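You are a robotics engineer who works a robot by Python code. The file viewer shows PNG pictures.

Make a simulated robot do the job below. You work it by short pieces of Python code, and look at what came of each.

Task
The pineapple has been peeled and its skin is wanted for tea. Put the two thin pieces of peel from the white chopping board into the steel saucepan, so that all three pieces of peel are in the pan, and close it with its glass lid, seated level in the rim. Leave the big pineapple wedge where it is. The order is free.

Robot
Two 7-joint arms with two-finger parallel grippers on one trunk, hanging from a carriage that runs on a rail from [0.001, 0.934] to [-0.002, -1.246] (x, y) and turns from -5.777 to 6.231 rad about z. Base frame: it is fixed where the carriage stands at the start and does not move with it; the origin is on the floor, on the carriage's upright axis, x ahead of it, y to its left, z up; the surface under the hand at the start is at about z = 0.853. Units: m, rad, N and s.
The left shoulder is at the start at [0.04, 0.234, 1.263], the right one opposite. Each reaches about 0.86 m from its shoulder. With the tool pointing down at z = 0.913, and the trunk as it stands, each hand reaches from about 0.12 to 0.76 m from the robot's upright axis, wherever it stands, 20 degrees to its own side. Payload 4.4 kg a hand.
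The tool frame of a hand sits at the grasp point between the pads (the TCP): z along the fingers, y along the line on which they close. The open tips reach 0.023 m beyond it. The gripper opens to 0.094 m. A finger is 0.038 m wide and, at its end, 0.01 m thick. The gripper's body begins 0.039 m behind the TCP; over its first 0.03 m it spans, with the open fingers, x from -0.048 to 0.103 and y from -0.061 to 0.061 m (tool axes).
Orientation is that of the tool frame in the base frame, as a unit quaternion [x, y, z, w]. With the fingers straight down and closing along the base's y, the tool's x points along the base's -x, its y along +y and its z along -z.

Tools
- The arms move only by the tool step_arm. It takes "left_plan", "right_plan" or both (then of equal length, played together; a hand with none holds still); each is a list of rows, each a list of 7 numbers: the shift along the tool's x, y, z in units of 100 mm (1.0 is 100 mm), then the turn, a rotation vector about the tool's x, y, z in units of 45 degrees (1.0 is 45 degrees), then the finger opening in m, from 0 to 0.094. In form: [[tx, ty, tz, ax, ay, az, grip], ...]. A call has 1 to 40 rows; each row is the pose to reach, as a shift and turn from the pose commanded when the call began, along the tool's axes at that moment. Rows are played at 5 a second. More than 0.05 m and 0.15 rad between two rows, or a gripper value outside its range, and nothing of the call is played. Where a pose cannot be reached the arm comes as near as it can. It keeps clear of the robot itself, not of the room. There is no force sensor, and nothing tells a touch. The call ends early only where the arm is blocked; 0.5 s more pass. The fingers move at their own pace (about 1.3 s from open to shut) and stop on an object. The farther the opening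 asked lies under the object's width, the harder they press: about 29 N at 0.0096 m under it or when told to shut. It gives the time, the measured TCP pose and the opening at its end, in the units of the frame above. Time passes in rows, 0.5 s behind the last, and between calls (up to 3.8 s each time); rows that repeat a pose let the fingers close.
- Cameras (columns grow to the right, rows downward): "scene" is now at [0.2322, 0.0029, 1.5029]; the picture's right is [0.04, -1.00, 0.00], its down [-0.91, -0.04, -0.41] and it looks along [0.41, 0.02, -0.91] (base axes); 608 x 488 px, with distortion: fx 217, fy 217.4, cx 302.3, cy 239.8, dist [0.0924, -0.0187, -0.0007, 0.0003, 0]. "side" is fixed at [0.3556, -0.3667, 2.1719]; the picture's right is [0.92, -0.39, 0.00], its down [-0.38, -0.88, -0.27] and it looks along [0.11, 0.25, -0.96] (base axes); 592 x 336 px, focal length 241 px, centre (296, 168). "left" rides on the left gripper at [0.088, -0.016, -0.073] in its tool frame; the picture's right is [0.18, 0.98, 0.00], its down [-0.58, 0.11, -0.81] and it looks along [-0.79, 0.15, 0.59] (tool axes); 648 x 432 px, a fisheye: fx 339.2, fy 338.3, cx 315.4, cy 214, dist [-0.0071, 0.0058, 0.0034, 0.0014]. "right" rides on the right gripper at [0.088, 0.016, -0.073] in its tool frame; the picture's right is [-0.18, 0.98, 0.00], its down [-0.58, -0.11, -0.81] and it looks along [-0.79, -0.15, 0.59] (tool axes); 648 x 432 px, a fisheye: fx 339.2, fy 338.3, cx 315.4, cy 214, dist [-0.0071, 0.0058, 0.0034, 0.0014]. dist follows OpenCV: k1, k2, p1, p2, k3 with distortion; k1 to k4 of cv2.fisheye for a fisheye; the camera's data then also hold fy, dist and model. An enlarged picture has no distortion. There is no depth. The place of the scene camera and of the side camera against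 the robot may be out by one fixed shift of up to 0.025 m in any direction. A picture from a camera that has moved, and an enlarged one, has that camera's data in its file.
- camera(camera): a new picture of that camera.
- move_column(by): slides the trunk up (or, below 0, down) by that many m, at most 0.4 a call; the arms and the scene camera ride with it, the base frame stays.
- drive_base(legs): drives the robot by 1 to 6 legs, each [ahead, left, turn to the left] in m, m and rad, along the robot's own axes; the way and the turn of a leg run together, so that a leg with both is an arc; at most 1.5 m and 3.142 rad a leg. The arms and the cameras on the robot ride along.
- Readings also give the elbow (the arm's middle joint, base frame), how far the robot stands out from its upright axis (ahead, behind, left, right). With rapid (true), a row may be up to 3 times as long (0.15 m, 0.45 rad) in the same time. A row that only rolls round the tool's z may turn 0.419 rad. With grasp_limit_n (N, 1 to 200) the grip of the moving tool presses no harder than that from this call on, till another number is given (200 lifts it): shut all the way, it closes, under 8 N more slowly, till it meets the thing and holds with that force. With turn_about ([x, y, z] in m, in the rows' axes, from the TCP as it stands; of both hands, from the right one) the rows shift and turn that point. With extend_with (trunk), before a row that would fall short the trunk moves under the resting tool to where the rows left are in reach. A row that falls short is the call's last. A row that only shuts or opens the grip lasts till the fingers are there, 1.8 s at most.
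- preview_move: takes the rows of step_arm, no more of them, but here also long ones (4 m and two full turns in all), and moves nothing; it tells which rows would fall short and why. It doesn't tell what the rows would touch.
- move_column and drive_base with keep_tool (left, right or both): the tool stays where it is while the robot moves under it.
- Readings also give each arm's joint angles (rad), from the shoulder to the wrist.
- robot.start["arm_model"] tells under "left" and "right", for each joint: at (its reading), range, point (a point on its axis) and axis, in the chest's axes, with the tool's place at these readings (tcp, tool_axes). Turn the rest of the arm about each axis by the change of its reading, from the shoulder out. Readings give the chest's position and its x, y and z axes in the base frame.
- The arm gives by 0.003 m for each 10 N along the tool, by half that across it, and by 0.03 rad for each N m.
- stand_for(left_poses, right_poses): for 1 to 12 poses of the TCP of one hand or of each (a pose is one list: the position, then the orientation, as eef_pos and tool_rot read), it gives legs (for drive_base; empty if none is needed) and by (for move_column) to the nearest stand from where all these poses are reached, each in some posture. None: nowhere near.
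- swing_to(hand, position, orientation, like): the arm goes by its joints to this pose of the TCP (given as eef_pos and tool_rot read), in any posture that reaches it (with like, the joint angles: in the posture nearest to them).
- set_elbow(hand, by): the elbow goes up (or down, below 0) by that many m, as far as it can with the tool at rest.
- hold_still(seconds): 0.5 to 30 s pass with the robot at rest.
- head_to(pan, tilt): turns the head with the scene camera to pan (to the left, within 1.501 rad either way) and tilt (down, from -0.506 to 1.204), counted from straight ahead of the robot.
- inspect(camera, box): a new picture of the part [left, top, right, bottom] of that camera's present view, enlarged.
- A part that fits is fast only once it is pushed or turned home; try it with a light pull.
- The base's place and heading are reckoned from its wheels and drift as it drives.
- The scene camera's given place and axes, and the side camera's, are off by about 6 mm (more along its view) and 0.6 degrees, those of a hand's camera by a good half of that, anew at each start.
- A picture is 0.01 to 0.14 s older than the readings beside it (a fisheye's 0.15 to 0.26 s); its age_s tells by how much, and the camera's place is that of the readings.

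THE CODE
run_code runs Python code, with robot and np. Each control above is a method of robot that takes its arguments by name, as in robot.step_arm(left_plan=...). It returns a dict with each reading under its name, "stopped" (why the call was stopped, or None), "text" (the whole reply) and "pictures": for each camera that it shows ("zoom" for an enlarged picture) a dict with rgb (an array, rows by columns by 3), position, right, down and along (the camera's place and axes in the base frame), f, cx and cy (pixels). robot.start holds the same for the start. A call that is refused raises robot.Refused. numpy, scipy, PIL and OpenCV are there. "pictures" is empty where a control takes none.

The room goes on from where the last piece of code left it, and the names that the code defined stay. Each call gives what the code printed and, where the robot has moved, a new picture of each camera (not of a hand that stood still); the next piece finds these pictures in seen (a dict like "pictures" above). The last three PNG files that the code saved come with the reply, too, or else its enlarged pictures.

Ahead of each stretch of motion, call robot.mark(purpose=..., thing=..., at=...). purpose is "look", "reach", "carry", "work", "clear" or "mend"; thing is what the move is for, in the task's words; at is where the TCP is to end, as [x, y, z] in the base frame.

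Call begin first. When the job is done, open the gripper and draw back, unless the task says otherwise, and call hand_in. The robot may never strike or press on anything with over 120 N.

Request:
begin()

```text
The code runs in /workdir/runs/start0.
clock: 0.0
left_eef_pos: [0.5951, 0.1957, 1.3561]
left_tool_rot: [-0.001, 1.0, 0.0, 0.0]
left_width: 0.0943
left_joint angles: [1.881, 0.483, -1.344, 1.208, 1.712, -2.011, 0.789]
left_elbow: [0.3689, 0.3786, 1.3746]
right_eef_pos: [0.587, -0.2447, 1.4361]
right_tool_rot: [0.001, 1.0, 0.0, -0.001]
right_width: 0.094
right_joint angles: [2.15, 0.492, -1.634, 1.028, -1.223, 2.011, -2.543]
right_elbow: [0.3305, -0.3826, 1.4492]
trunk travel left (down, up): [-0.4, 0.37]
robot x, y, heading: [0.0009, -0.0009, -0.001]
stands out: [0.651, 0.094, 0.46, 0.455]
chest position: [-0.0001, -0.0002, 1.2621]
chest axes: [[1.0, 0.0, 0.0], [0.0, 1.0, 0.0], [0.0, 0.0, 1.0]]
head pan, tilt: [0.038, 1.15]
at 0 s; pictures: scene, right, left, side
```

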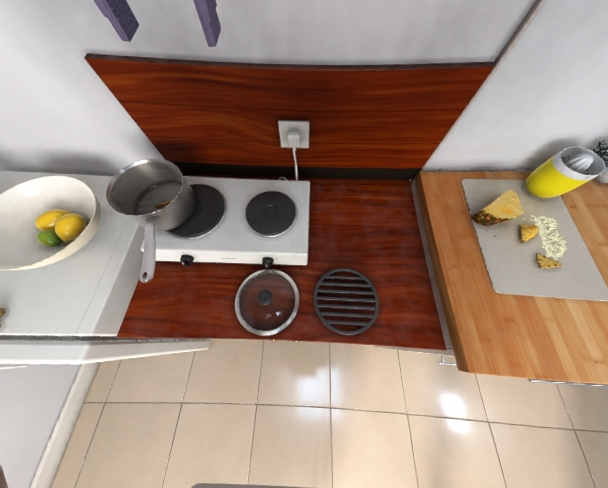

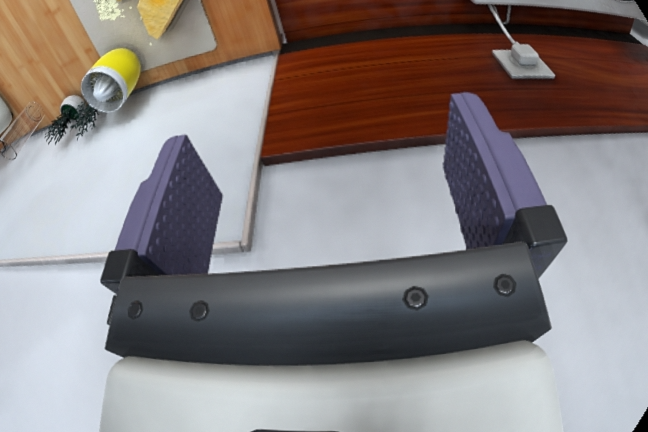

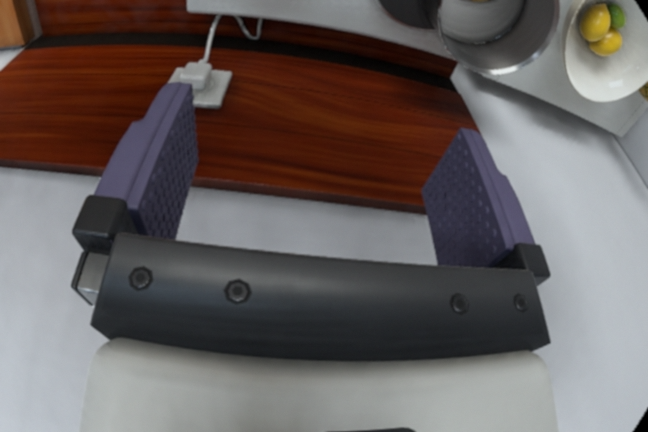

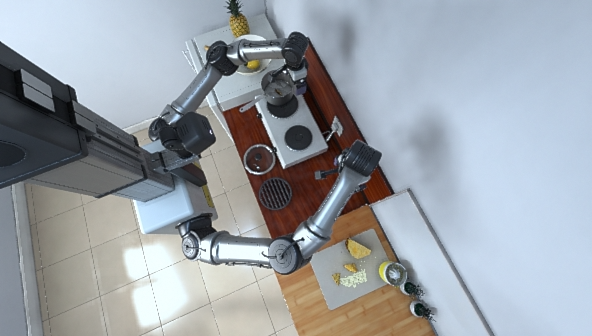

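```python
import numpy as np, cv2, pickle
from PIL import Image
print(robot.start.keys())
for k,v in robot.start['pictures'].items():
    print(k,{a:(b if a!='rgb' else b.shape) for a,b in v.items()})
print(robot.start['arm_model'])
Z={}
Z['s_board']=robot.inspect(camera='scene',box=[460,165,608,310])['pictures']['zoom']
Z['s_pan']=robot.inspect(camera='scene',box=[90,145,240,295])['pictures']['zoom']
Z['s_lid']=robot.inspect(camera='scene',box=[220,250,320,350])['pictures']['zoom']
for k,v in Z.items():
    print(k,{a:(b if a!='rgb' else b.shape) for a,b in v.items()})
```

```text
dict_keys(['stopped', 'text', 'clock', 'left_eef_pos', 'left_tool_rot', 'left_width', 'left_joint angles', 'left_elbow', 'right_eef_pos', 'right_tool_rot', 'right_width', 'right_joint angles', 'right_elbow', 'trunk travel left (down, up)', 'robot x, y, heading', 'stands out', 'chest position', 'chest axes', 'head pan, tilt', 'pictures', 'arm_model'])
scene {'position': array([0.2322, 0.0029, 1.5029]), 'right': array([ 0.0392, -0.9992,  0.    ]), 'down': array([-0.9121, -0.0357, -0.4085]), 'along': array([ 0.4082,  0.016 , -0.9128]), 'f': 217.0, 'cx': 302.3, 'cy': 239.8, 'fy': 217.4, 'dist': array([ 0.0924, -0.0187, -0.0007,  0.0003,  0.    ]), 'model': 'radial', 'age_s': 0.038, 'rgb': (488, 608, 3)}
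right {'position': array([ 0.4963, -0.2281,  1.5066]), 'right': array([1.836e-01, 9.830e-01, 7.000e-04]), 'down': array([ 0.5803, -0.109 ,  0.8071]), 'along': array([ 0.7934, -0.1477, -0.5905]), 'f': 339.2, 'cx': 315.4, 'cy': 214.0, 'fy': 338.3, 'dist': array([-0.0071,  0.0058,  0.0034,  0.0014]), 'model': 'fisheye', 'age_s': 0.202, 'rgb': (432, 648, 3)}
left {'position': array([0.5084, 0.1815, 1.4274]), 'right': array([-1.844e-01,  9.829e-01,  6.000e-04]), 'down': array([0.582 , 0.1087, 0.8058]), 'along': array([ 0.792 ,  0.1489, -0.5921]), 'f': 339.2, 'cx': 315.4, 'cy': 214.0, 'fy': 338.3, 'dist': array([-0.0071,  0.0058,  0.0034,  0.0014]), 'model': 'fisheye', 'age_s': 0.162, 'rgb': (432, 648, 3)}
side {'position': array([ 0.3556, -0.3667,  2.1719]), 'right': array([ 0.9187, -0.3949,  0.    ]), 'down': array([-0.38  , -0.884 , -0.2724]), 'along': array([ 0.1076,  0.2502, -0.9622]), 'f': 240.9, 'cx': 296.0, 'cy': 168.0, 'age_s': 0.049, 'rgb': (336, 592, 3)}
{'left': {'at': [1.88112, 0.48293, -1.34425, 1.20777, 1.71269, -2.0101, 0.78976], 'range': [[-1.15192, 2.96706], [-0.40143, 2.56563], [-2.56563, 2.56563], [0.03491, 2.51327], [-2.86234, 2.86234], [-2.00713, 2.00713], [-3.00197, 3.00197]], 'point': [[0.04, 0.1614, 0.0], [0.04, 0.2343, 0.0], [0.1348, 0.2865, 0.0304], [0.3672, 0.3813, 0.1123], [0.4543, 0.3376, 0.1606], [0.5955, 0.1955, 0.2547], [0.5955, 0.1955, 0.1997]], 'axis': [[0.0, -1.0, 0.0], [-0.3053, 0.0, 0.9522], [-0.8434, -0.4643, -0.2704], [0.3969, -0.199, -0.896], [-0.6381, 0.6419, -0.4252], [-0.7093, -0.7049, 0.0003], [0.0002, 0.0001, 1.0]], 'slides': [False, False, False, False, False, False, False], 'tcp': [0.5955, 0.1955, 0.0927], 'tool_axes': [[-1.0, -0.0013, 0.0002], [-0.0013, 1.0, -0.0001], [-0.0002, -0.0001, -1.0]]}, 'right': {'at': [2.15112, 0.49218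, -1.63433, 1.028, -1.224, 2.00992, -2.54277], 'range': [[-1.15192, 2.96706], [-0.40143, 2.56563], [-2.56563, 2.56563], [0.03491, 2.51327], [-2.86234, 2.86234], [-2.00713, 2.00713], [-3.00197, 3.00197]], 'point': [[0.04, -0.1614, 0.0], [0.04, -0.2344, 0.0], [0.1228, -0.2874, 0.0543], [0.3295, -0.3838, 0.1874], [0.4202, -0.3576, 0.2413], [0.5858, -0.245, 0.3355], [0.5858, -0.245, 0.2805]], 'axis': [[0.0, -1.0, 0.0], [0.5482, 0.0, -0.8363], [0.7371, -0.4725, 0.4832], [-0.5221, 0.0559, 0.8511], [0.7482, 0.509, 0.4255], [-0.5625, 0.8268, 0.0], [0.0004, 0.0002, -1.0]], 'slides': [False, False, False, False, False, False, False], 'tcp': [0.5859, -0.2449, 0.1735], 'tool_axes': [[-1.0, 0.0015, -0.0004], [0.0015, 1.0, 0.0002], [0.0004, 0.0002, -1.0]]}}
s_board {'position': array([0.2322, 0.0029, 1.5029]), 'right': array([ 0.0392, -0.9992,  0.    ]), 'down': array([-0.9121, -0.0357, -0.4085]), 'along': array([ 0.4082,  0.016 , -0.9128]), 'f': 764.3, 'cx': -412.2, 'cy': 250.4, 'age_s': 0.038, 'rgb': (486, 608, 3)}
s_pan {'position': array([0.2322, 0.0029, 1.5029]), 'right': array([ 0.0392, -0.9992,  0.    ]), 'down': array([-0.9121, -0.0357, -0.4085]), 'along': array([ 0.4082,  0.016 , -0.9128]), 'f': 718.7, 'cx': 735.0, 'cy': 306.1, 'age_s': 0.038, 'rgb': (486, 608, 3)}
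s_lid {'position': array([0.2322, 0.0029, 1.5029]), 'right': array([ 0.0392, -0.9992,  0.    ]), 'down': array([-0.9121, -0.0357, -0.4085]), 'along': array([ 0.4082,  0.016 , -0.9128]), 'f': 1081.1, 'cx': 462.5, 'cy': -50.3, 'age_s': 0.038, 'rgb': (486, 608, 3)}
at 0 s; pictures: 002_zoom.png, 003_zoom.png, 004_zoom.png
```

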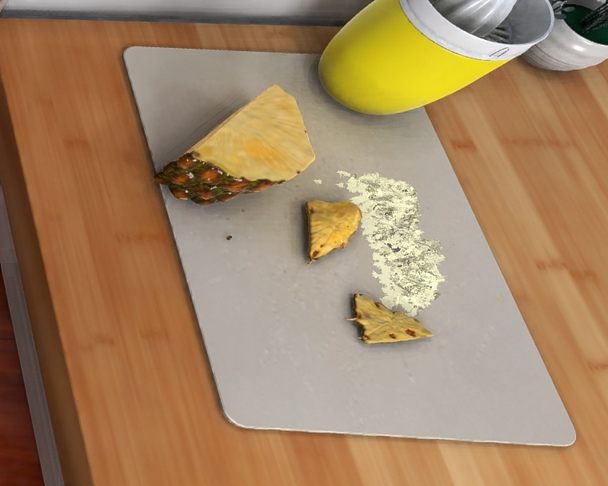

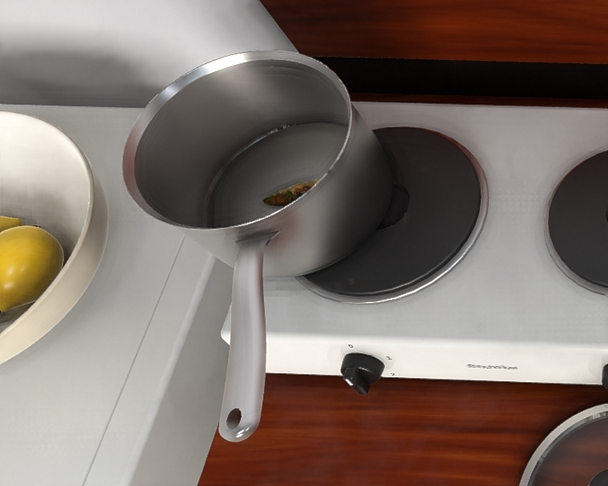

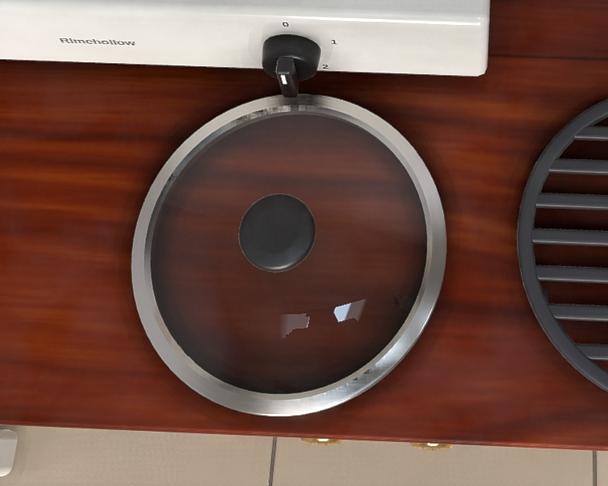

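```python
Z['d_board']=robot.inspect(camera='side',box=[305,215,415,315])['pictures']['zoom']
Z['d_pan']=robot.inspect(camera='side',box=[230,55,330,135])['pictures']['zoom']
Z['d_lid']=robot.inspect(camera='side',box=[225,130,315,215])['pictures']['zoom']
for k,v in Z.items():
    print(k,v['f'],v['cx'],v['cy'],v['rgb'].shape)
```

```text
s_board 764.3 -412.2 250.4 (486, 608, 3)
s_pan 718.7 735.0 306.1 (486, 608, 3)
s_lid 1081.1 462.5 -50.3 (486, 608, 3)
d_board 809.6 81.0 -157.9 (336, 592, 3)
d_pan 1012.0 363.2 474.6 (336, 592, 3)
d_lid 952.4 398.8 150.2 (336, 592, 3)
at 0 s; pictures: 005_zoom.png, 006_zoom.png, 007_zoom.png
```

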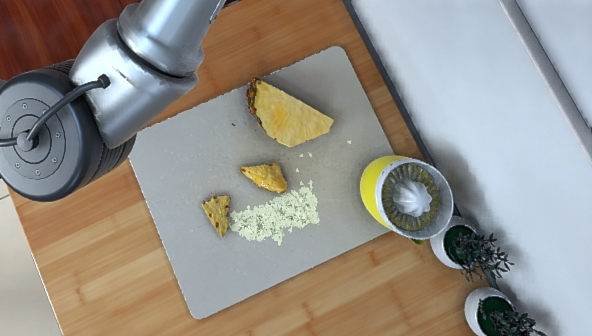

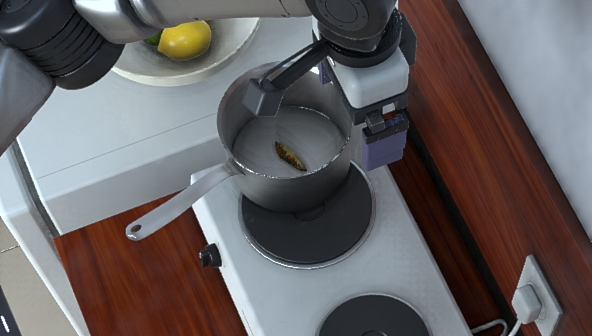

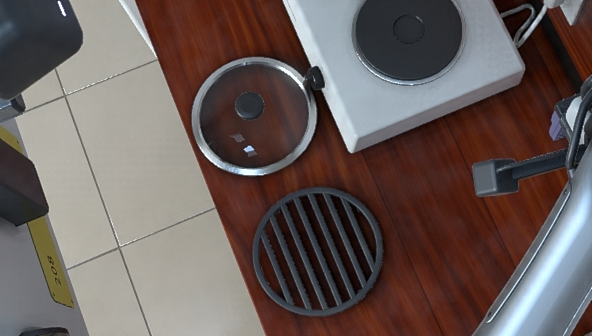

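```python
Z['l_pan']=robot.inspect(camera='left',box=[400,0,600,120])['pictures']['zoom']
Z['r_board']=robot.inspect(camera='right',box=[40,0,240,130])['pictures']['zoom']
for k,v in Z.items():
    print(k,v['f'],v['cx'],v['cy'],v['rgb'].shape)
```

```text
s_board 764.3 -412.2 250.4 (486, 608, 3)
s_pan 718.7 735.0 306.1 (486, 608, 3)
s_lid 1081.1 462.5 -50.3 (486, 608, 3)
d_board 809.6 81.0 -157.9 (336, 592, 3)
d_pan 1012.0 363.2 474.6 (336, 592, 3)
d_lid 952.4 398.8 150.2 (336, 592, 3)
l_pan 581.8 -152.5 710.3 (648, 648, 3)
r_board 607.6 788.2 709.5 (648, 648, 3)
at 0 s; pictures: 008_zoom.png, 009_zoom.png
```

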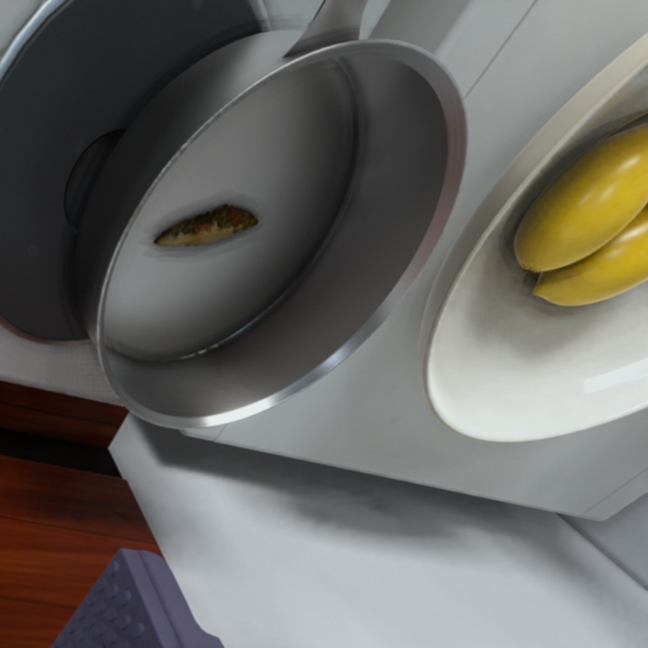

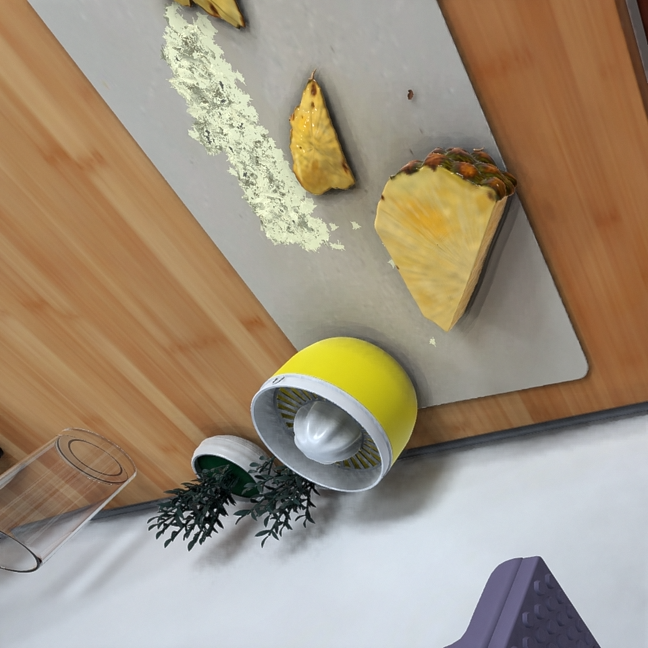

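```python
def ray(p,uv):
    u,v=uv
    fy=p.get('fy',p['f'])
    if 'dist' in p and p.get('model') is not None:
        K=np.array([[p['f'],0,p['cx']],[0,fy,p['cy']],[0,0,1.]])
        pt=np.array([[[u,v]]],float)
        if p['model']=='fisheye': x,y=cv2.fisheye.undistortPoints(pt,K,np.array(p['dist'],float))[0,0]
        else: x,y=cv2.undistortPointsIter(pt,K,np.array(p['dist'],float),None,None,(3,100,1e-9))[0,0]
    else:
        x=(u-p['cx'])/p['f']; y=(v-p['cy'])/fy
    d=x*np.array(p['right'])+y*np.array(p['down'])+np.array(p['along'])
    return np.array(p['position'],float),d/np.linalg.norm(d)
def proj(p,X):
    X=np.atleast_2d(X)-p['position']
    c=np.stack([X@p['right'],X@p['down'],X@p['along']],1)
    fy=p.get('fy',p['f'])
    K=np.array([[p['f'],0,p['cx']],[0,fy,p['cy']],[0,0,1.]])
    if 'dist' in p and p.get('model') is not None:
        if p['model']=='fisheye':
            return cv2.fisheye.projectPoints(c[:,None,:].copy(),np.zeros(3),np.zeros(3),K,np.array(p['dist'],float))[0][:,0]
        return cv2.projectPoints(c[:,None,:].copy(),np.zeros(3),np.zeros(3),K,np.array(p['dist'],float))[0][:,0]
    return np.stack([p['f']*c[:,0]/c[:,2]+p['cx'],fy*c[:,1]/c[:,2]+p['cy']],1)
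def onz(p,uv,z):
    o,d=ray(p,uv); return o+d*(z-o[2])/d[2]
def tri(*obs):
    A=np.zeros((3,3));b=np.zeros(3);R=[]
    for p,uv in obs:
        o,d=ray(p,uv);M=np.eye(3)-np.outer(d,d);A+=M;b+=M@o;R.append((o,M))
    X=np.linalg.solve(A,b)
    return X.round(4),[round(float(np.linalg.norm(M@(X-o))),4) for o,M in R]
np.set_printoptions(precision=4,suppress=True)
sb,db,rb=Z['s_board'],Z['d_board'],Z['r_board']
print('board far-left',tri((sb,(126,47)),(db,(342,45)),(rb,(590,376))))
print('board far-left s/r',tri((sb,(126,47)),(rb,(590,376))))
print('board near-right',tri((sb,(577,445)),(db,(194,320))))
print('speck',tri((sb,(229,237.5)),(db,(233.5,124.5)),(rb,(410,94))), tri((sb,(229,237.5)),(rb,(410,94))), tri((sb,(229,237.5)),(db,(233.5,124.5))))
print('peelA tip',tri((sb,(311,261)),(db,(240,169)),(rb,(313,78))))
print('peelA c1',tri((sb,(307,203)),(db,(278,163)),(rb,(355,184))))
print('wedge tip',tri((sb,(277,85)),(db,(334,121)),(rb,(447,330))))
print('peelB tip',tri((sb,(432,335)),(db,(222,237))))
print('peelB c1',tri((sb,(356,294)),(db,(230,196)),(rb,(241,25))))
print('peelB c2',tri((sb,(366,343)),(db,(202,204))))
print('lid knob',tri((Z['s_lid'],(276.5,232.5)),(Z['d_lid'],(249,105))))
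print('lid rim c',tri((Z['s_lid'],(289,255)),(Z['d_lid'],(254.5,116.5))))
print('handle hole',tri((Z['s_pan'],(234,418)),(Z['d_pan'],(136,229))))
print('peel in pan', tri((Z['s_pan'],(263,201)),(Z['d_pan'],(275,142)),(Z['l_pan'],(258,221))))
```

```text
board far-left (array([ 0.7312, -0.4805,  0.9142]), [0.0119, 0.0066, 0.0177])
board far-left s/r (array([ 0.7129, -0.4593,  0.9442]), [0.0128, 0.0128])
board near-right (array([ 0.3651, -0.7312,  0.9219]), [0.0034, 0.0034])
speck (array([ 0.5313, -0.5188,  0.9128]), [0.0111, 0.0057, 0.016]) (array([ 0.5252, -0.5014,  0.9346]), [0.0121, 0.0121]) (array([ 0.5285, -0.5248,  0.9201]), [0.0027, 0.0027])
peelA tip (array([ 0.512 , -0.5783,  0.9139]), [0.012, 0.0048, 0.0156])
peelA c1 (array([ 0.5666, -0.5926,  0.9144]), [0.0124, 0.0047, 0.0162])
wedge tip (array([ 0.6596, -0.5662,  0.9532]), [0.0121, 0.0055, 0.017])
peelB tip (array([ 0.4459, -0.6515,  0.9277]), [0.0033, 0.0033])
peelB c1 (array([ 0.4828, -0.6051,  0.9138]), [0.0115, 0.0048, 0.0152])
peelB c2 (array([ 0.439 , -0.6029,  0.9223]), [0.0033, 0.0033])
lid knob (array([0.3299, 0.1099, 0.8939]), [0.0005, 0.0005])
lid rim c (array([0.3285, 0.1133, 0.8284]), [0.002, 0.002])
handle hole (array([0.3466, 0.3366, 1.0378]), [0.0026, 0.0026])
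peel in pan (array([0.5752, 0.4604, 0.9323]), [0.0046, 0.0088, 0.012])
at 0 s; pictures: none, as the robot has not moved
```

```python
Z['s_fing']=robot.inspect(camera='scene',box=[85,0,235,70])['pictures']['zoom']
Z['s_plug']=robot.inspect(camera='scene',box=[255,105,335,205])['pictures']['zoom']
Z['l_plug']=robot.inspect(camera='left',box=[150,0,290,130])['pictures']['zoom']
```

```text
at 0 s; pictures: 010_zoom.png, 011_zoom.png, 012_zoom.png
```

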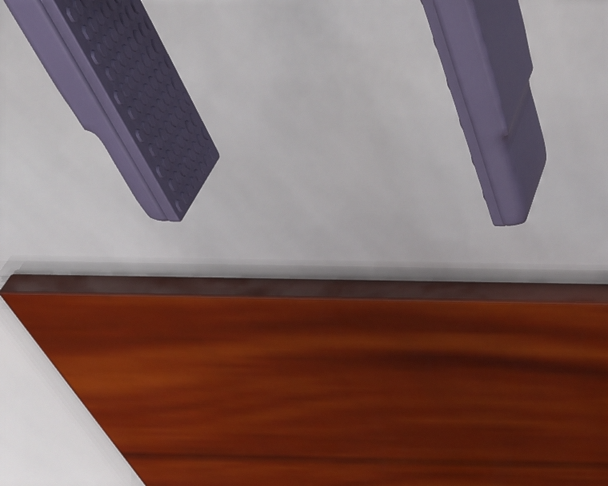

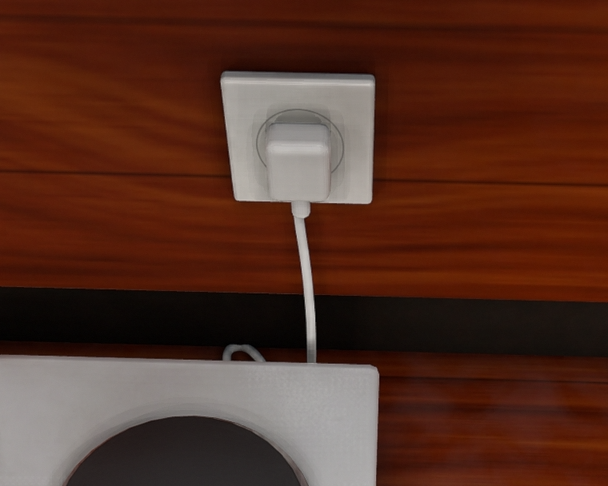

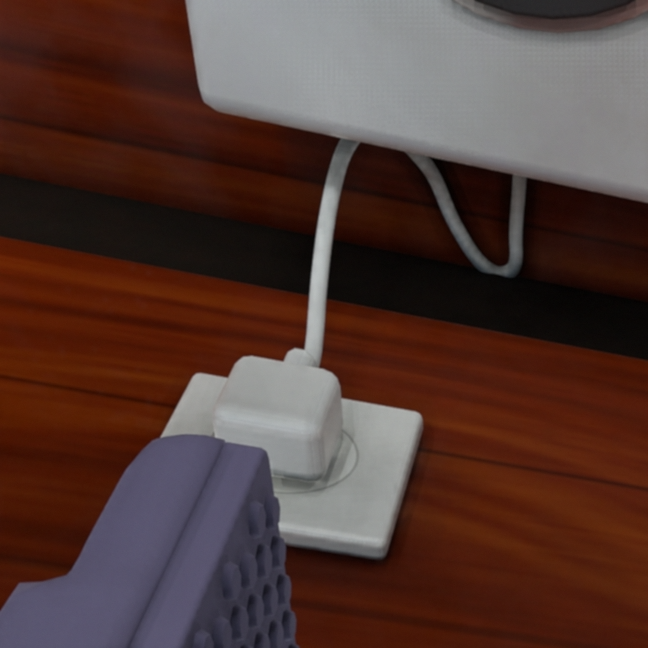

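```python
Z['r_plug']=robot.inspect(camera='right',box=[460,0,600,110])['pictures']['zoom']
Z['d_plug']=robot.inspect(camera='side',box=[300,105,385,185])['pictures']['zoom']
Z['s_hob']=robot.inspect(camera='scene',box=[140,160,330,290])['pictures']['zoom']
```

```text
at 0 s; pictures: 013_zoom.png, 014_zoom.png, 015_zoom.png
```

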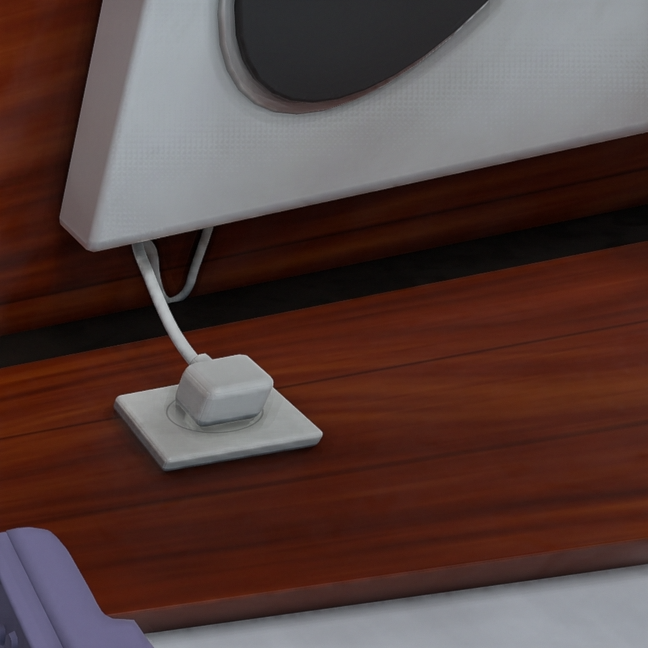

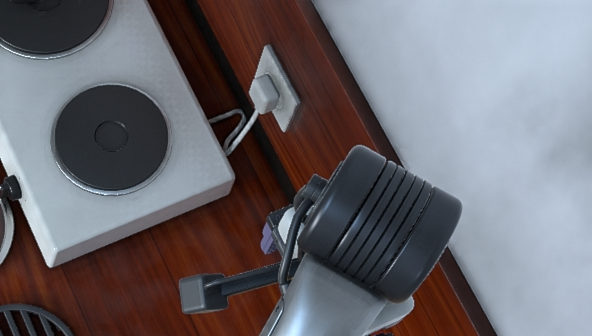

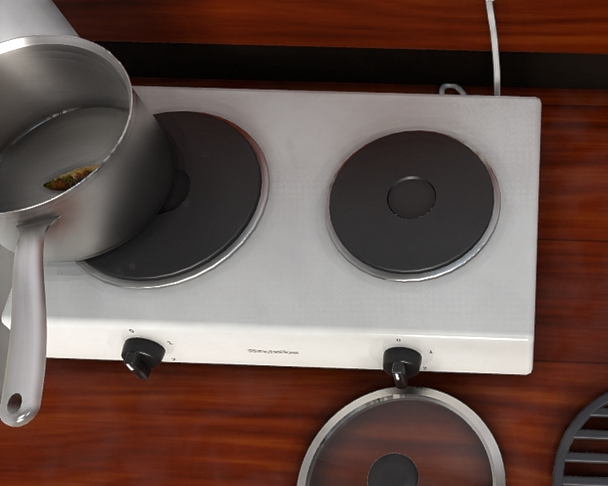

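```python
from scipy.optimize import least_squares
from scipy.spatial.transform import Rotation as Rot
def camname(k): return {'s':'scene','d':'side','l':'left','r':'right'}[k[0]]
LM={
'hobFR':{'s_plug':(378,367),'l_plug':(205,103),'r_plug':(92,250),'d_plug':(234,180)},
'skTL':{'s_plug':(222,76),'l_plug':(386,548),'r_plug':(322,434)},
'skTR':{'s_plug':(375,80),'r_plug':(163,461),'d_plug':(297,100)},
'skBL':{'s_plug':(234,200),'l_plug':(421,413)},
'skBR':{'s_plug':(372,204),'l_plug':(196,375),'r_plug':(117,398),'d_plug':(283,131)},
'loop':{'s_plug':(237,347),'l_plug':(503,272),'r_plug':(175,298),'d_plug':(242,112)},
'speck':{'s_board':(229,237.5),'d_board':(233.5,124.5),'r_board':(410,94)},
'crumb':{'s_board':(318,181.5),'d_board':(298,171),'r_board':(355,225)},
'Atip':{'s_board':(311,261),'d_board':(240,169),'r_board':(313,78)},
'wtip':{'s_board':(277,85),'d_board':(334,121),'r_board':(447,330)},
'Bc1':{'s_board':(356,294),'d_board':(230,196),'r_board':(241,25)},
'knob':{'s_lid':(276.5,232.5),'d_lid':(249,105)},
'hole':{'s_pan':(234,418),'d_pan':(136,229)},
'inpan':{'s_pan':(263,201),'d_pan':(275,142),'l_pan':(258,221)},
'inpan2':{'d_pan':(306,170),'l_pan':(154,243)},
'plateC':{'s_hob':(411,197),'d_plug':(110.5,136)},
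}
S0=robot.start
Rl=Rot.from_quat(S0['left_tool_rot']).as_matrix(); pl=np.array(S0['left_eef_pos'])
FIX=[('s_fing',(180,221),pl+Rl@np.array([0.019,0.047,0.023])),('s_fing',(219,156),pl+Rl@np.array([-0.019,0.047,0.023])),('s_fing',(496,225),pl+Rl@np.array([0.019,-0.047,0.023]))]
for k,uv,X in FIX: print(uv,proj(Z[k],X))
cams=['scene','side','left','right']
def corr(p,dp,dr):
    q=dict(p);Rm=Rot.from_rotvec(dr).as_matrix()
    q['position']=np.array(p['position'])+dp
    for a in('right','down','along'): q[a]=Rm@np.array(p[a])
    return q
names=list(LM)
X0=np.array([tri(*[(Z[k],uv) for k,uv in LM[n].items()])[0] for n in names])
def unpack(x):
    sh=x[:3];C={}
    for i,c in enumerate(cams):
        C[c]=(x[3+6*i:6+6*i]+(sh if i<2 else 0),x[6+6*i:9+6*i])
    return C,x[27:].reshape(-1,3)
def res(x):
    C,X=unpack(x);r=[x[:3]/0.015]
    for i,c in enumerate(cams):
        s=1 if i<2 else .55
        r+= [x[3+6*i:6+6*i]/(0.004*s),x[6+6*i:9+6*i]/(0.007*s)]
    for n,P in zip(names,X):
        for k,uv in LM[n].items():
            r.append((proj(corr(Z[k],*C[camname(k)]),P)[0]-uv)/2.0)
    for k,uv,P in FIX:
        r.append((proj(corr(Z[k],*C[camname(k)]),P)[0]-uv)/5.0)
    return np.concatenate(r)
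sol=least_squares(res,np.r_[np.zeros(27),X0.ravel()],loss='soft_l1')
C,X=unpack(sol.x)
print(sol.x[:3],sol.cost)
for c in cams: print(c,C[c])
for n,P in zip(names,X): print(n,P,[np.round(proj(corr(Z[k],*C[camname(k)]),P)[0]-uv,1).tolist() for k,uv in LM[n].items()])
for k,uv,P in FIX: print(proj(corr(Z[k],*C[camname(k)]),P)[0]-uv)
```

```text
(180, 221) [[156.2291 214.485 ]]
(219, 156) [[196.4482 148.4945]]
(496, 225) [[456.6715 220.8864]]
[ 0.0123  0.0153 -0.0062] 11.562613230860883
scene (array([ 0.0138,  0.0153, -0.0054]), array([0.0059, 0.0028, 0.0005]))
side (array([ 0.0117,  0.0162, -0.0074]), array([ 0.0052,  0.0058, -0.0029]))
left (array([ 0.0015, -0.0031,  0.0002]), array([-0.0046, -0.0031,  0.0012]))
right (array([ 0.0005, -0.001 ,  0.0001]), array([-0.0004, -0.0002, -0.0024]))
hobFR [0.704  0.0164 0.9307] [[-0.7, 0.2], [-0.5, 1.0], [-1.6, -2.5], [-0.6, -3.0]]
skTL [0.7663 0.1054 1.0877] [[-1.4, 1.1], [-0.7, -0.2], [0.3, 1.8]]
skTR [0.7677 0.023  1.0863] [[0.1, 0.9], [1.1, 2.5], [-0.5, 3.4]]
skBL [0.7627 0.105  1.0086] [[0.7, -0.7], [0.5, -0.4]]
skBR [0.7646 0.0232 1.0069] [[-0.3, -1.5], [0.2, 0.2], [-1.0, -1.8], [-0.4, 0.8]]
loop [0.7745 0.1183 0.862 ] [[-0.3, -0.4], [0.1, -0.1], [-0.1, 0.1], [-0.3, 1.0]]
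speck [ 0.5344 -0.5005  0.9181] [[0.3, 0.2], [0.3, -0.1], [0.3, -0.1]]
crumb [ 0.5915 -0.5936  0.9168] [[0.2, 0.3], [0.3, -0.4], [0.0, 0.0]]
Atip [ 0.5151 -0.5588  0.9201] [[-0.2, -0.6], [0.1, 0.7], [0.1, -0.3]]
wtip [ 0.6603 -0.5469  0.9585] [[-0.5, -0.1], [-0.2, -0.5], [-0.9, 0.3]]
Bc1 [ 0.4861 -0.5842  0.921 ] [[0.7, 0.4], [-0.1, 0.1], [0.7, -0.0]]
knob [0.337  0.1233 0.9171] [[0.1, 0.2], [0.2, -0.5]]
hole [0.3547 0.3466 1.0492] [[0.1, -0.0], [-0.1, -0.1]]
inpan [0.5755 0.4572 0.9511] [[-0.5, 0.1], [0.3, -0.3], [-0.4, -0.2]]
inpan2 [0.5976 0.3971 0.9547] [[0.7, -0.3], [0.1, -0.2]]
plateC [0.5787 0.1282 0.9455] [[0.4, 0.3], [0.0, -0.7]]
[ 3.3038 -0.1066]
[ 4.3468 -4.0529]
[-2.1375  0.4812]
at 0 s; pictures: none, as the robot has not moved
```

```python
def cz(k): return corr(Z[k],*C[camname(k)])
def circ(c,r,n=np.array([0,0,1.]),N=720):
    n=n/np.linalg.norm(n);a=np.cross(n,[0,1,0]);a/=np.linalg.norm(a);b=np.cross(n,a)
    t=np.linspace(0,2*np.pi,N)[:,None]
    return c+r*(np.cos(t)*a+np.sin(t)*b)
def fitcirc(obs,x0,tilt=False):
    def f(x):
        n=np.array([x[4],x[5],1.]) if tilt else np.array([0,0,1.])
        r=[]
        for p,pts in obs:
            for uv in pts:
                o,d=ray(p,uv);t=(x[:3]-o)@n/(d@n);P=o+t*d
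                r.append((np.linalg.norm(P-x[:3])-x[3])*1000)
        return r
    s=least_squares(f,list(x0)+([0,0] if tilt else []))
    return s.x,np.round(s.fun,1)
pan_obs=[(cz('s_pan'),[(123,170),(135,125),(170,88),(220,60),(270,50),(315,60),(345,88),(353,120),(342,160),(310,195),(260,222),(200,232),(160,222),(132,198)]),
(cz('l_pan'),[(467,130),(455,80),(425,50),(380,39),(320,47),(240,92),(170,158),(120,238),(98,310),(100,370),(130,412),(190,429),(260,413),(340,367),(410,287),(455,200)]),
(cz('d_pan'),[(217,120),(225,93),(245,72),(222,145),(250,171),(285,179),(320,170),(345,145)])]
print(fitcirc(pan_obs,[.57,.42,1.05,.08]))
print(fitcirc(pan_obs,[.57,.42,1.05,.08],True))
lid_obs=[(cz('s_lid'),[(131,260),(150,180),(210,117),(295,94),(380,118),(432,180),(447,245),(430,325),(370,393),(285,416),(200,392),(147,330)]),
(cz('d_lid'),[(192,120),(205,82),(250,57),(295,68),(317,113),(300,157),(258,176),(212,161)])]
print(fitcirc(lid_obs,[.33,.12,.86,.08]))
print(fitcirc(lid_obs,[.33,.12,.86,.08],True))
kn_obs=[(cz('s_lid'),[(238,233),(277,193.5),(315,231),(276,272)]),(cz('d_lid'),[(234,105),(249,91),(264,105),(249,119.5)])]
print(fitcirc(kn_obs,[.33,.12,.9,.02]))
Z['s_A']=robot.inspect(camera='scene',box=[505,212,575,277])['pictures']['zoom']
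Z['d_A']=robot.inspect(camera='side',box=[325,255,375,295])['pictures']['zoom']
Z['r_A']=robot.inspect(camera='right',box=[85,0,165,50])['pictures']['zoom']
```

```text
(array([0.5862, 0.4302, 1.0313, 0.0887]), array([-1. , -0.8, -2.4, -1.2,  0.9,  0.3, -0.1,  0.6,  1.9,  0.6, -1. ,
       -1.1, -1.5, -1.3,  0.7,  0.9,  0.7,  0.3,  0.8, -0. ,  0. , -0.6,
       -0.7,  0.4, -0.1, -0.1,  0.5,  3.3,  0.6,  0.5, -0.4,  0. ,  1.1,
        0.4, -0.7, -0.2, -0.1, -1.5]))
(array([ 0.5862,  0.4301,  1.0314,  0.0886,  0.0044, -0.0025]), array([-1.2, -1. , -2.4, -0.9,  1.2,  0.5, -0.2,  0.4,  1.8,  0.7, -0.7,
       -0.8, -1.4, -1.3,  0.6,  0.8,  0.7,  0.4,  0.9,  0. ,  0. , -0.7,
       -0.8,  0.3, -0. ,  0.1,  0.7,  3.3,  0.4,  0.3, -0.4, -0.1,  1. ,
        0.6, -0.5, -0.2, -0.2, -1.7]))
(array([0.338 , 0.1242, 0.8665, 0.0901]), array([-0.1,  2. ,  1.7, -0.7, -0.9, -1.2, -0.4,  1.2,  1.6, -0.9, -1.4,
       -1.5,  0.5,  0.2, -0.4,  0.3, -1.3,  1.1,  0.6, -0.3]))
(array([ 0.3375,  0.123 ,  0.8683,  0.0891, -0.0303, -0.0749]), array([-0.2,  1.4,  1. , -0.6, -0.2, -0.7, -0.4,  0.8,  1.4, -0.4, -0.5,
       -0.9,  1.1, -0.3, -1.5,  0.8, -0.2,  0.4, -0.8, -0.3]))
(array([0.3369, 0.1231, 0.9162, 0.0206]), array([ 0.1,  0.3, -0.6, -0.7,  0.5, -0.3, -0.1,  0.8]))
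at 0 s; pictures: 016_zoom.png, 017_zoom.png, 018_zoom.png
```

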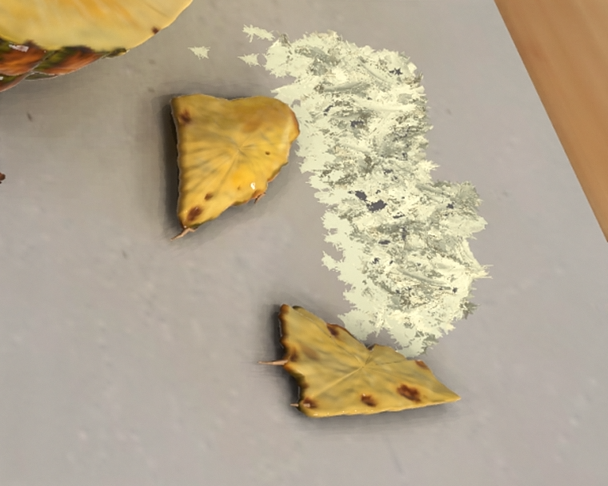

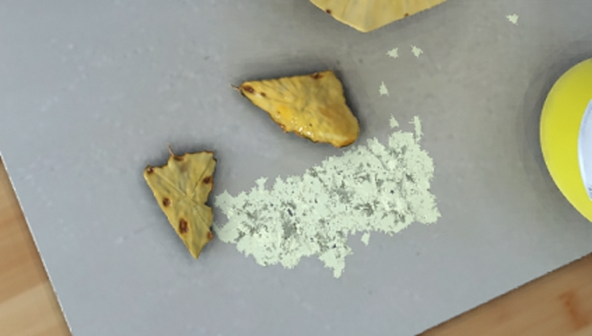

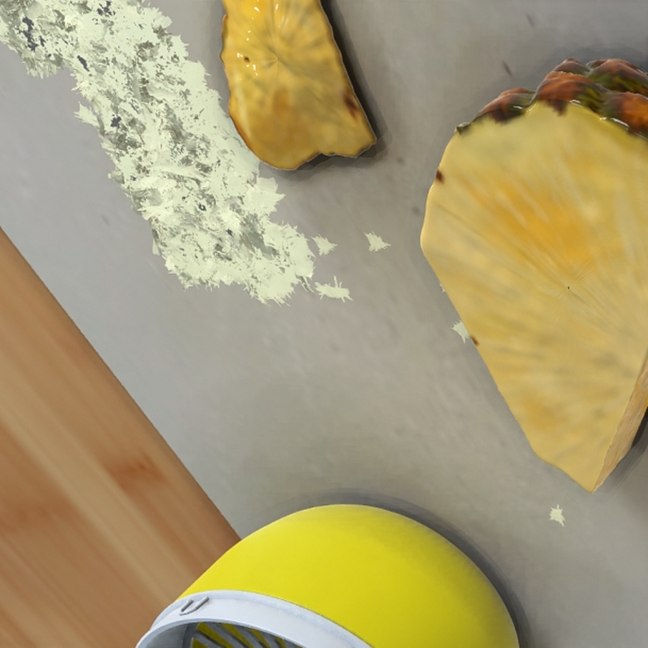

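```python
sA,dA,rA=cz('s_A'),cz('d_A'),cz('r_A')
print('A spot1',tri((sA,(184,118)),(dA,(318,76)),(rA,(352,104))))
print('A spot tip',tri((sA,(194,213)),(dA,(248,89))))
print('A corner1',tri((sA,(172,97)),(dA,(333,72)),(rA,(375,143))))
print('A corner2',tri((sA,(294,118)),(dA,(355,140)),(rA,(275,167))))
print('A nub',tri((sA,(258,198)),(dA,(287,132))))
print('B tip',tri((sA,(460,399)),(dA,(196,258))))
print('B spot big',tri((sA,(408,393)),(dA,(183,226))))
print('B spot 2',tri((sA,(368,401)),(dA,(166,202))))
print('B spot 3',tri((sA,(309,404)),(dA,(149,171))))
print('B spot 4',tri((sA,(333,330)),(dA,(207,180))))
print('B corner',tri((sA,(282,306)),(dA,(214,153))))
print('crumbs',tri((sA,(200,51)),(dA,(383,88)),(rA,(376,241))),tri((sA,(249,60)),(dA,(393,122)),(rA,(324,244))),tri((dA,(513,18)),(rA,(556,514))))
def ortho(p,z,xr,yr,res=0.0004):
    xs=np.arange(xr[1],xr[0],-res);ys=np.arange(yr[1],yr[0],-res)
    Xg,Yg=np.meshgrid(xs,ys,indexing='ij')
    uv=proj(p,np.stack([Xg.ravel(),Yg.ravel(),np.full(Xg.size,z)],1)).reshape(*Xg.shape,2).astype(np.float32)
    im=cv2.remap(np.ascontiguousarray(p['rgb']),uv[...,0],uv[...,1],cv2.INTER_CUBIC)
    for x in np.arange(np.ceil(xr[0]/.02)*.02,xr[1],.02):
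        r=int(round((xr[1]-x)/res));im[r:r+1,::4]=(0,0,255);cv2.putText(im,'%.2f'%x,(0,r-2),0,.35,(0,0,255))
    for y in np.arange(np.ceil(yr[0]/.02)*.02,yr[1],.02):
        c=int(round((yr[1]-y)/res));im[::4,c:c+1]=(0,0,255);cv2.putText(im,'%.2f'%y,(c+1,10),0,.35,(0,0,255))
    return im
im=np.hstack([ortho(p,0.927,(0.41,0.63),(-0.69,-0.50)) for p in (sA,dA,cz('r_board'))])
Image.fromarray(im).save('ortho.png')
```

```text
A spot1 (array([ 0.5586, -0.57  ,  0.9243]), [0.0001, 0.0003, 0.0002])
A spot tip (array([ 0.519, -0.56 ,  0.925]), [0.0007, 0.0007])
A corner1 (array([ 0.5684, -0.5718,  0.9213]), [0.0006, 0.0009, 0.0003])
A corner2 (array([ 0.5638, -0.6096,  0.9218]), [0.0038, 0.0015, 0.0046])
A nub (array([ 0.5292, -0.5904,  0.9196]), [0.0, 0.0])
B tip (array([ 0.4526, -0.6277,  0.9238]), [0.0002, 0.0002])
B spot big (array([ 0.4534, -0.6098,  0.9249]), [0.0005, 0.0005])
B spot 2 (array([ 0.45  , -0.5949,  0.925 ]), [0.0004, 0.0004])
B spot 3 (array([ 0.4487, -0.5769,  0.9226]), [0.0007, 0.0007])
B spot 4 (array([ 0.4763, -0.594 ,  0.9238]), [0.0004, 0.0004])
B corner (array([ 0.4865, -0.5837,  0.9198]), [0.0003, 0.0003])
crumbs (array([ 0.5908, -0.5916,  0.9187]), [0.0001, 0.0005, 0.0005]) (array([ 0.5882, -0.6102,  0.9174]), [0.0002, 0.0008, 0.0008]) (array([ 0.6771, -0.5876,  0.9191]), [0.0006, 0.0006])
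at 0 s; pictures: ortho.png
```

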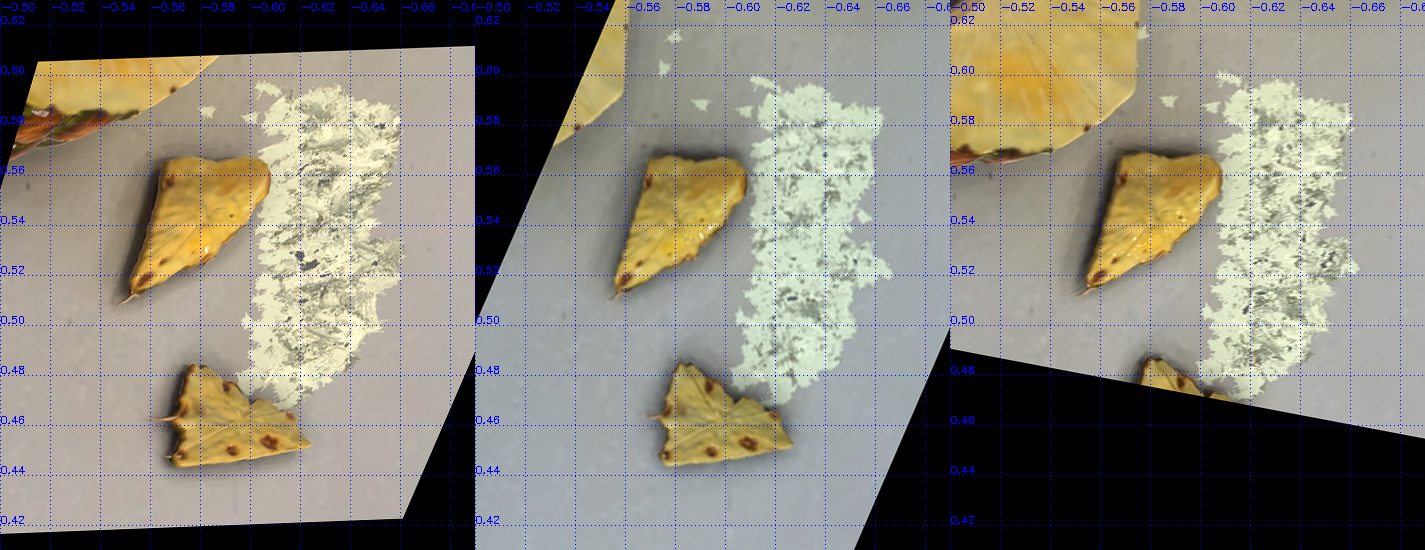

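```python
sb,db,rb=cz('s_board'),cz('d_board'),cz('r_board')
print('w corner',tri((sb,(315,157)),(db,(292,147)),(rb,(375,226))))
print('w spot',tri((sA,(156,30)),(dA,(406,16)),(rA,(440,177))), tri((sA,(156,30)),(rA,(474,341))))
print('w spot2',tri((db,(274,138)),(rA,(440,177))), tri((dA,(328,12)),(rA,(440,177))))
print('w left',tri((sb,(190,153)),(db,(257,80)),(rb,(497,198))))
print('juicer top',tri((db,(415,200)),(rb,(318,440))))
print('board corners',tri((sb,(126,47)),(db,(342,45)),(rb,(590,376))),tri((sb,(577,445)),(db,(194,320))))
def outline(p,z,box):
    rgb=p['rgb'].astype(int);m=((rgb[...,0]-rgb[...,2])>35)&((rgb[...,0]-rgb[...,1])>5)
    m=m.astype(np.uint8);mm=np.zeros_like(m);l,t,r,b=box;mm[t:b,l:r]=m[t:b,l:r]
    mm=cv2.morphologyEx(mm,cv2.MORPH_CLOSE,np.ones((5,5),np.uint8));mm=cv2.morphologyEx(mm,cv2.MORPH_OPEN,np.ones((5,5),np.uint8))
    c=max(cv2.findContours(mm,cv2.RETR_EXTERNAL,cv2.CHAIN_APPROX_NONE)[0],key=cv2.contourArea)[:,0]
    return np.array([onz(p,uv,z) for uv in c])
OA=outline(dA,0.923,(225,60,370,155));OB=outline(dA,0.923,(135,140,222,265))
for nm,O in(('A',OA),('B',OB)):
    M=cv2.moments((O[:,:2]*1000).astype(np.float32));cen=np.array([M['m10'],M['m01']])/M['m00']/1000
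    print(nm,'centroid',cen)
    for yaw in range(-90,91,10):
        a=np.radians(yaw);ty=np.array([-np.sin(a),np.cos(a)]);fw=np.array([np.cos(a),np.sin(a)])
        s=(O[:,:2]-cen)@ty;t=(O[:,:2]-cen)@fw
        print(yaw,'w %.1f mid %.1f contacts along %.1f %.1f'%((s.max()-s.min())*1e3,(s.max()+s.min())*500,t[s.argmax()]*1e3,t[s.argmin()]*1e3))
Z['d_right']=robot.inspect(camera='side',box=[230,150,592,336])['pictures']['zoom']
Z['d_left']=robot.inspect(camera='side',box=[100,0,330,240])['pictures']['zoom']
```

```text
w corner (array([ 0.5892, -0.5542,  0.959 ]), [0.0003, 0.001, 0.0013])
w spot (array([ 0.5949, -0.5576,  0.9345]), [0.0065, 0.022, 0.0175]) (array([ 0.6245, -0.6059,  0.8848]), [0.0077, 0.0077])
w spot2 (array([ 0.5728, -0.5335,  0.9637]), [0.0012, 0.0012]) (array([ 0.574 , -0.5364,  0.9588]), [0.0007, 0.0007])
w left (array([ 0.5881, -0.455 ,  0.9601]), [0.0014, 0.0024, 0.0018])
juicer top (array([ 0.6935, -0.6628,  1.029 ]), [0.0006, 0.0006])
board corners (array([ 0.7327, -0.4643,  0.9158]), [0.0012, 0.0, 0.0012]) (array([ 0.3723, -0.706 ,  0.9178]), [0.0006, 0.0006])
A centroid [ 0.5449 -0.5819]
-90 w 55.1 mid -3.9 contacts along -2.7 -22.4
-80 w 51.0 mid -1.6 contacts along -1.6 -27.5
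-70 w 46.4 mid 1.3 contacts along -1.9 -31.8
-60 w 43.6 mid 2.9 contacts along 0.9 -2.7
-50 w 42.3 mid 3.0 contacts along 5.2 -5.9
-40 w 40.2 mid 2.8 contacts along 9.3 8.0
-30 w 40.5 mid 0.7 contacts along 13.1 17.9
-20 w 41.0 mid -2.0 contacts along 13.7 17.1
-10 w 46.1 mid -2.1 contacts along -30.0 15.3
0 w 53.5 mid -0.9 contacts along -25.9 12.5
10 w 59.9 mid 0.2 contacts along -22.3 10.0
20 w 64.9 mid 1.2 contacts along -19.9 8.7
30 w 68.9 mid 2.2 contacts along -13.8 3.1
40 w 70.8 mid 3.0 contacts along -7.2 -1.3
50 w 70.8 mid 3.7 contacts along -0.4 -6.9
60 w 69.0 mid 4.1 contacts along 6.4 -9.6
70 w 65.8 mid 4.3 contacts along 10.3 -12.7
80 w 60.9 mid 4.4 contacts along 16.6 -15.3
90 w 55.1 mid 3.9 contacts along 22.4 2.7
B centroid [ 0.4614 -0.5965]
-90 w 41.3 mid 3.3 contacts along -13.5 -17.7
-80 w 41.9 mid 5.0 contacts along -9.2 6.2
-70 w 46.8 mid 3.8 contacts along -4.5 23.2
-60 w 51.2 mid 2.1 contacts along -1.2 20.9
-50 w 54.3 mid 0.4 contacts along 3.6 16.5
-40 w 55.7 mid -1.4 contacts along 8.3 11.6
-30 w 55.4 mid -3.1 contacts along 12.8 6.3
-20 w 53.9 mid -4.6 contacts along 11.8 3.7
-10 w 54.4 mid -4.6 contacts along -2.6 -1.9
0 w 53.7 mid -4.1 contacts along 1.4 -7.4
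10 w 53.0 mid -2.7 contacts along -9.5 -12.6
20 w 51.7 mid -0.7 contacts along -7.6 -17.5
30 w 50.4 mid 0.9 contacts along -3.1 -9.5
40 w 48.5 mid 2.0 contacts along 1.4 -13.6
50 w 45.1 mid 3.0 contacts along 6.0 -17.2
60 w 40.4 mid 3.9 contacts along 10.3 -20.4
70 w 41.0 mid 1.9 contacts along 10.7 17.2
80 w 41.5 mid -0.6 contacts along 14.4 13.7
90 w 41.3 mid -3.3 contacts along 17.7 13.5
at 0 s; pictures: 019_zoom.png, 020_zoom.png
```

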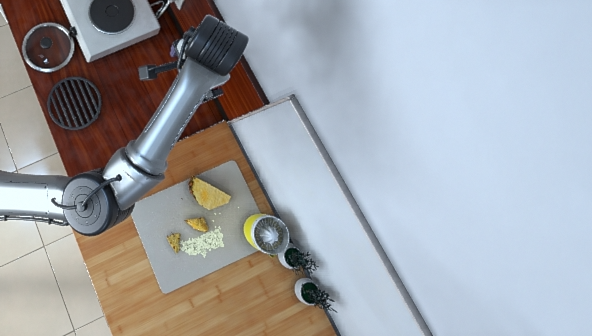

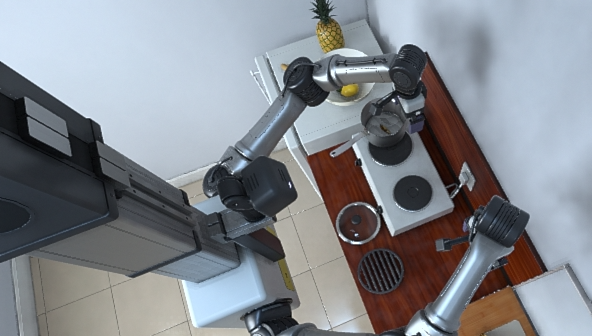

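```python
sf=cz('s_fing')
def onplane(p,uv,P0,n):
    o,d=ray(p,uv);return o+d*((P0-o)@n)/(d@n)
for uv in [(180,221),(165,220),(152,217),(97,136),(85,128),(5,0),(35,0),(62,0)]:
    P=onplane(sf,uv,np.array([0.576,0,0]),np.array([1.,0,0]));print(uv,(Rl.T@(P-pl)*1000).round(1))
for uv in [(496,225),(508,225),(522,222),(505,137),(510,130),(470,0),(423,0)]:
    P=onplane(sf,uv,np.array([0.576,0,0]),np.array([1.,0,0]));print(uv,(Rl.T@(P-pl)*1000).round(1))
def Rdown(yaw,pitch=0):
    return Rot.from_euler('z',yaw,degrees=True)*Rot.from_euler('y',-pitch,degrees=True)*Rot.from_quat([0,1,0,0])
def pose(p,yaw,pitch=0): return list(map(float,p))+Rdown(yaw,pitch).as_quat().tolist()
print(robot.stand_for(left_poses=[pose([.547,-.583,.94],-18),pose([.547,-.583,1.1],-18)],right_poses=[pose([.461,-.595,.94],70),pose([.461,-.595,1.1],70)]))
print(robot.stand_for(left_poses=[pose([.586,.43,1.0],-18),pose([.586,.43,1.15],-18)],right_poses=[pose([.586,.43,1.0],70),pose([.586,.43,1.15],70),pose([.337,.123,.915],40)]))
```

```text
(180, 221) [19.  48.  23.1]
(165, 220) [19.  52.4 22.9]
(152, 217) [19.  55.9 22.1]
(97, 136) [19.  57.8  2.8]
(85, 128) [19.  59.9  1. ]
(5, 0) [ 19.   60.5 -24.8]
(35, 0) [ 19.   52.7 -24.9]
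(62, 0) [ 19.   45.6 -24.9]
(496, 225) [ 19.2 -47.8  22.8]
(508, 225) [ 19.2 -51.4  22.7]
(522, 222) [ 19.2 -55.9  21.9]
(505, 137) [ 19.2 -58.3   1.7]
(510, 130) [ 19.2 -60.2   0.2]
(470, 0) [ 19.2 -59.6 -25.8]
(423, 0) [ 19.2 -47.6 -25.7]
{'stopped': None, 'text': 'legs: [[-0.0007, -0.5263, 0.0], [0.0, 0.0, -0.262]]\nby: 0.0', 'legs': [[-0.0007, -0.5263, 0.0], [0.0, 0.0, -0.262]], 'by': 0.0, 'pictures': {}}
{'stopped': None, 'text': 'legs: [[0.0005, 0.3737, 0.0]]\nby: 0.0', 'legs': [[0.0005, 0.3737, 0.0]], 'by': 0.0, 'pictures': {}}
at 0 s; pictures: scene, side
```

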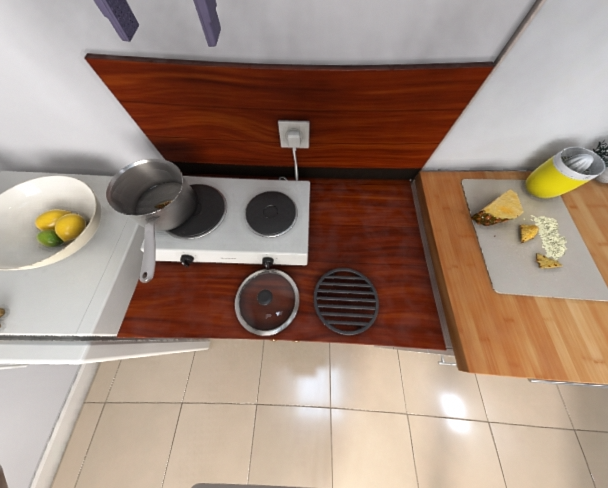

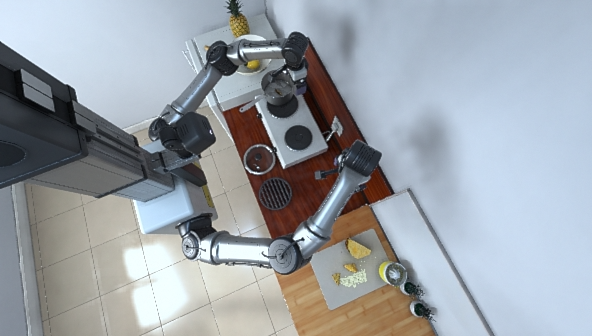

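```python
ST=dict(robot.start)
def upd(r):
    for k,v in r.items():
        if k not in('pictures','text'): ST[k]=v
    return r
def cur(h): return np.array(ST[h+'_eef_pos']),Rot.from_quat(ST[h+'_tool_rot'])
def torow(h,p,R,g,base=None):
    p0,R0=base or cur(h)
    return list(R0.inv().apply(np.array(p)-p0)*10)+list((R0.inv()*R).as_rotvec()/(np.pi/4))+[float(g)]
def prev(h,wps):
    r=robot.preview_move(**{h+'_plan':[torow(h,p,Rdown(y),.06) for p,y in wps]});return r['text']
for by in(-0.55,-0.62,-0.68):
    print('base y',by)
    print(' L',prev('left',[([.53,-.583-by,1.08],-18),([.547,-.583-by,.94],-18)]))
    print(' R',prev('right',[([.461,-.595-by,1.08],70),([.461,-.595-by,.94],70)]))
```

```text
base y -0.55
 L every row is in reach
 R every row is in reach
base y -0.62
 L every row is in reach
 R every row is in reach
base y -0.68
 L every row is in reach
 R every row is in reach
at 0 s; pictures: scene, side
```

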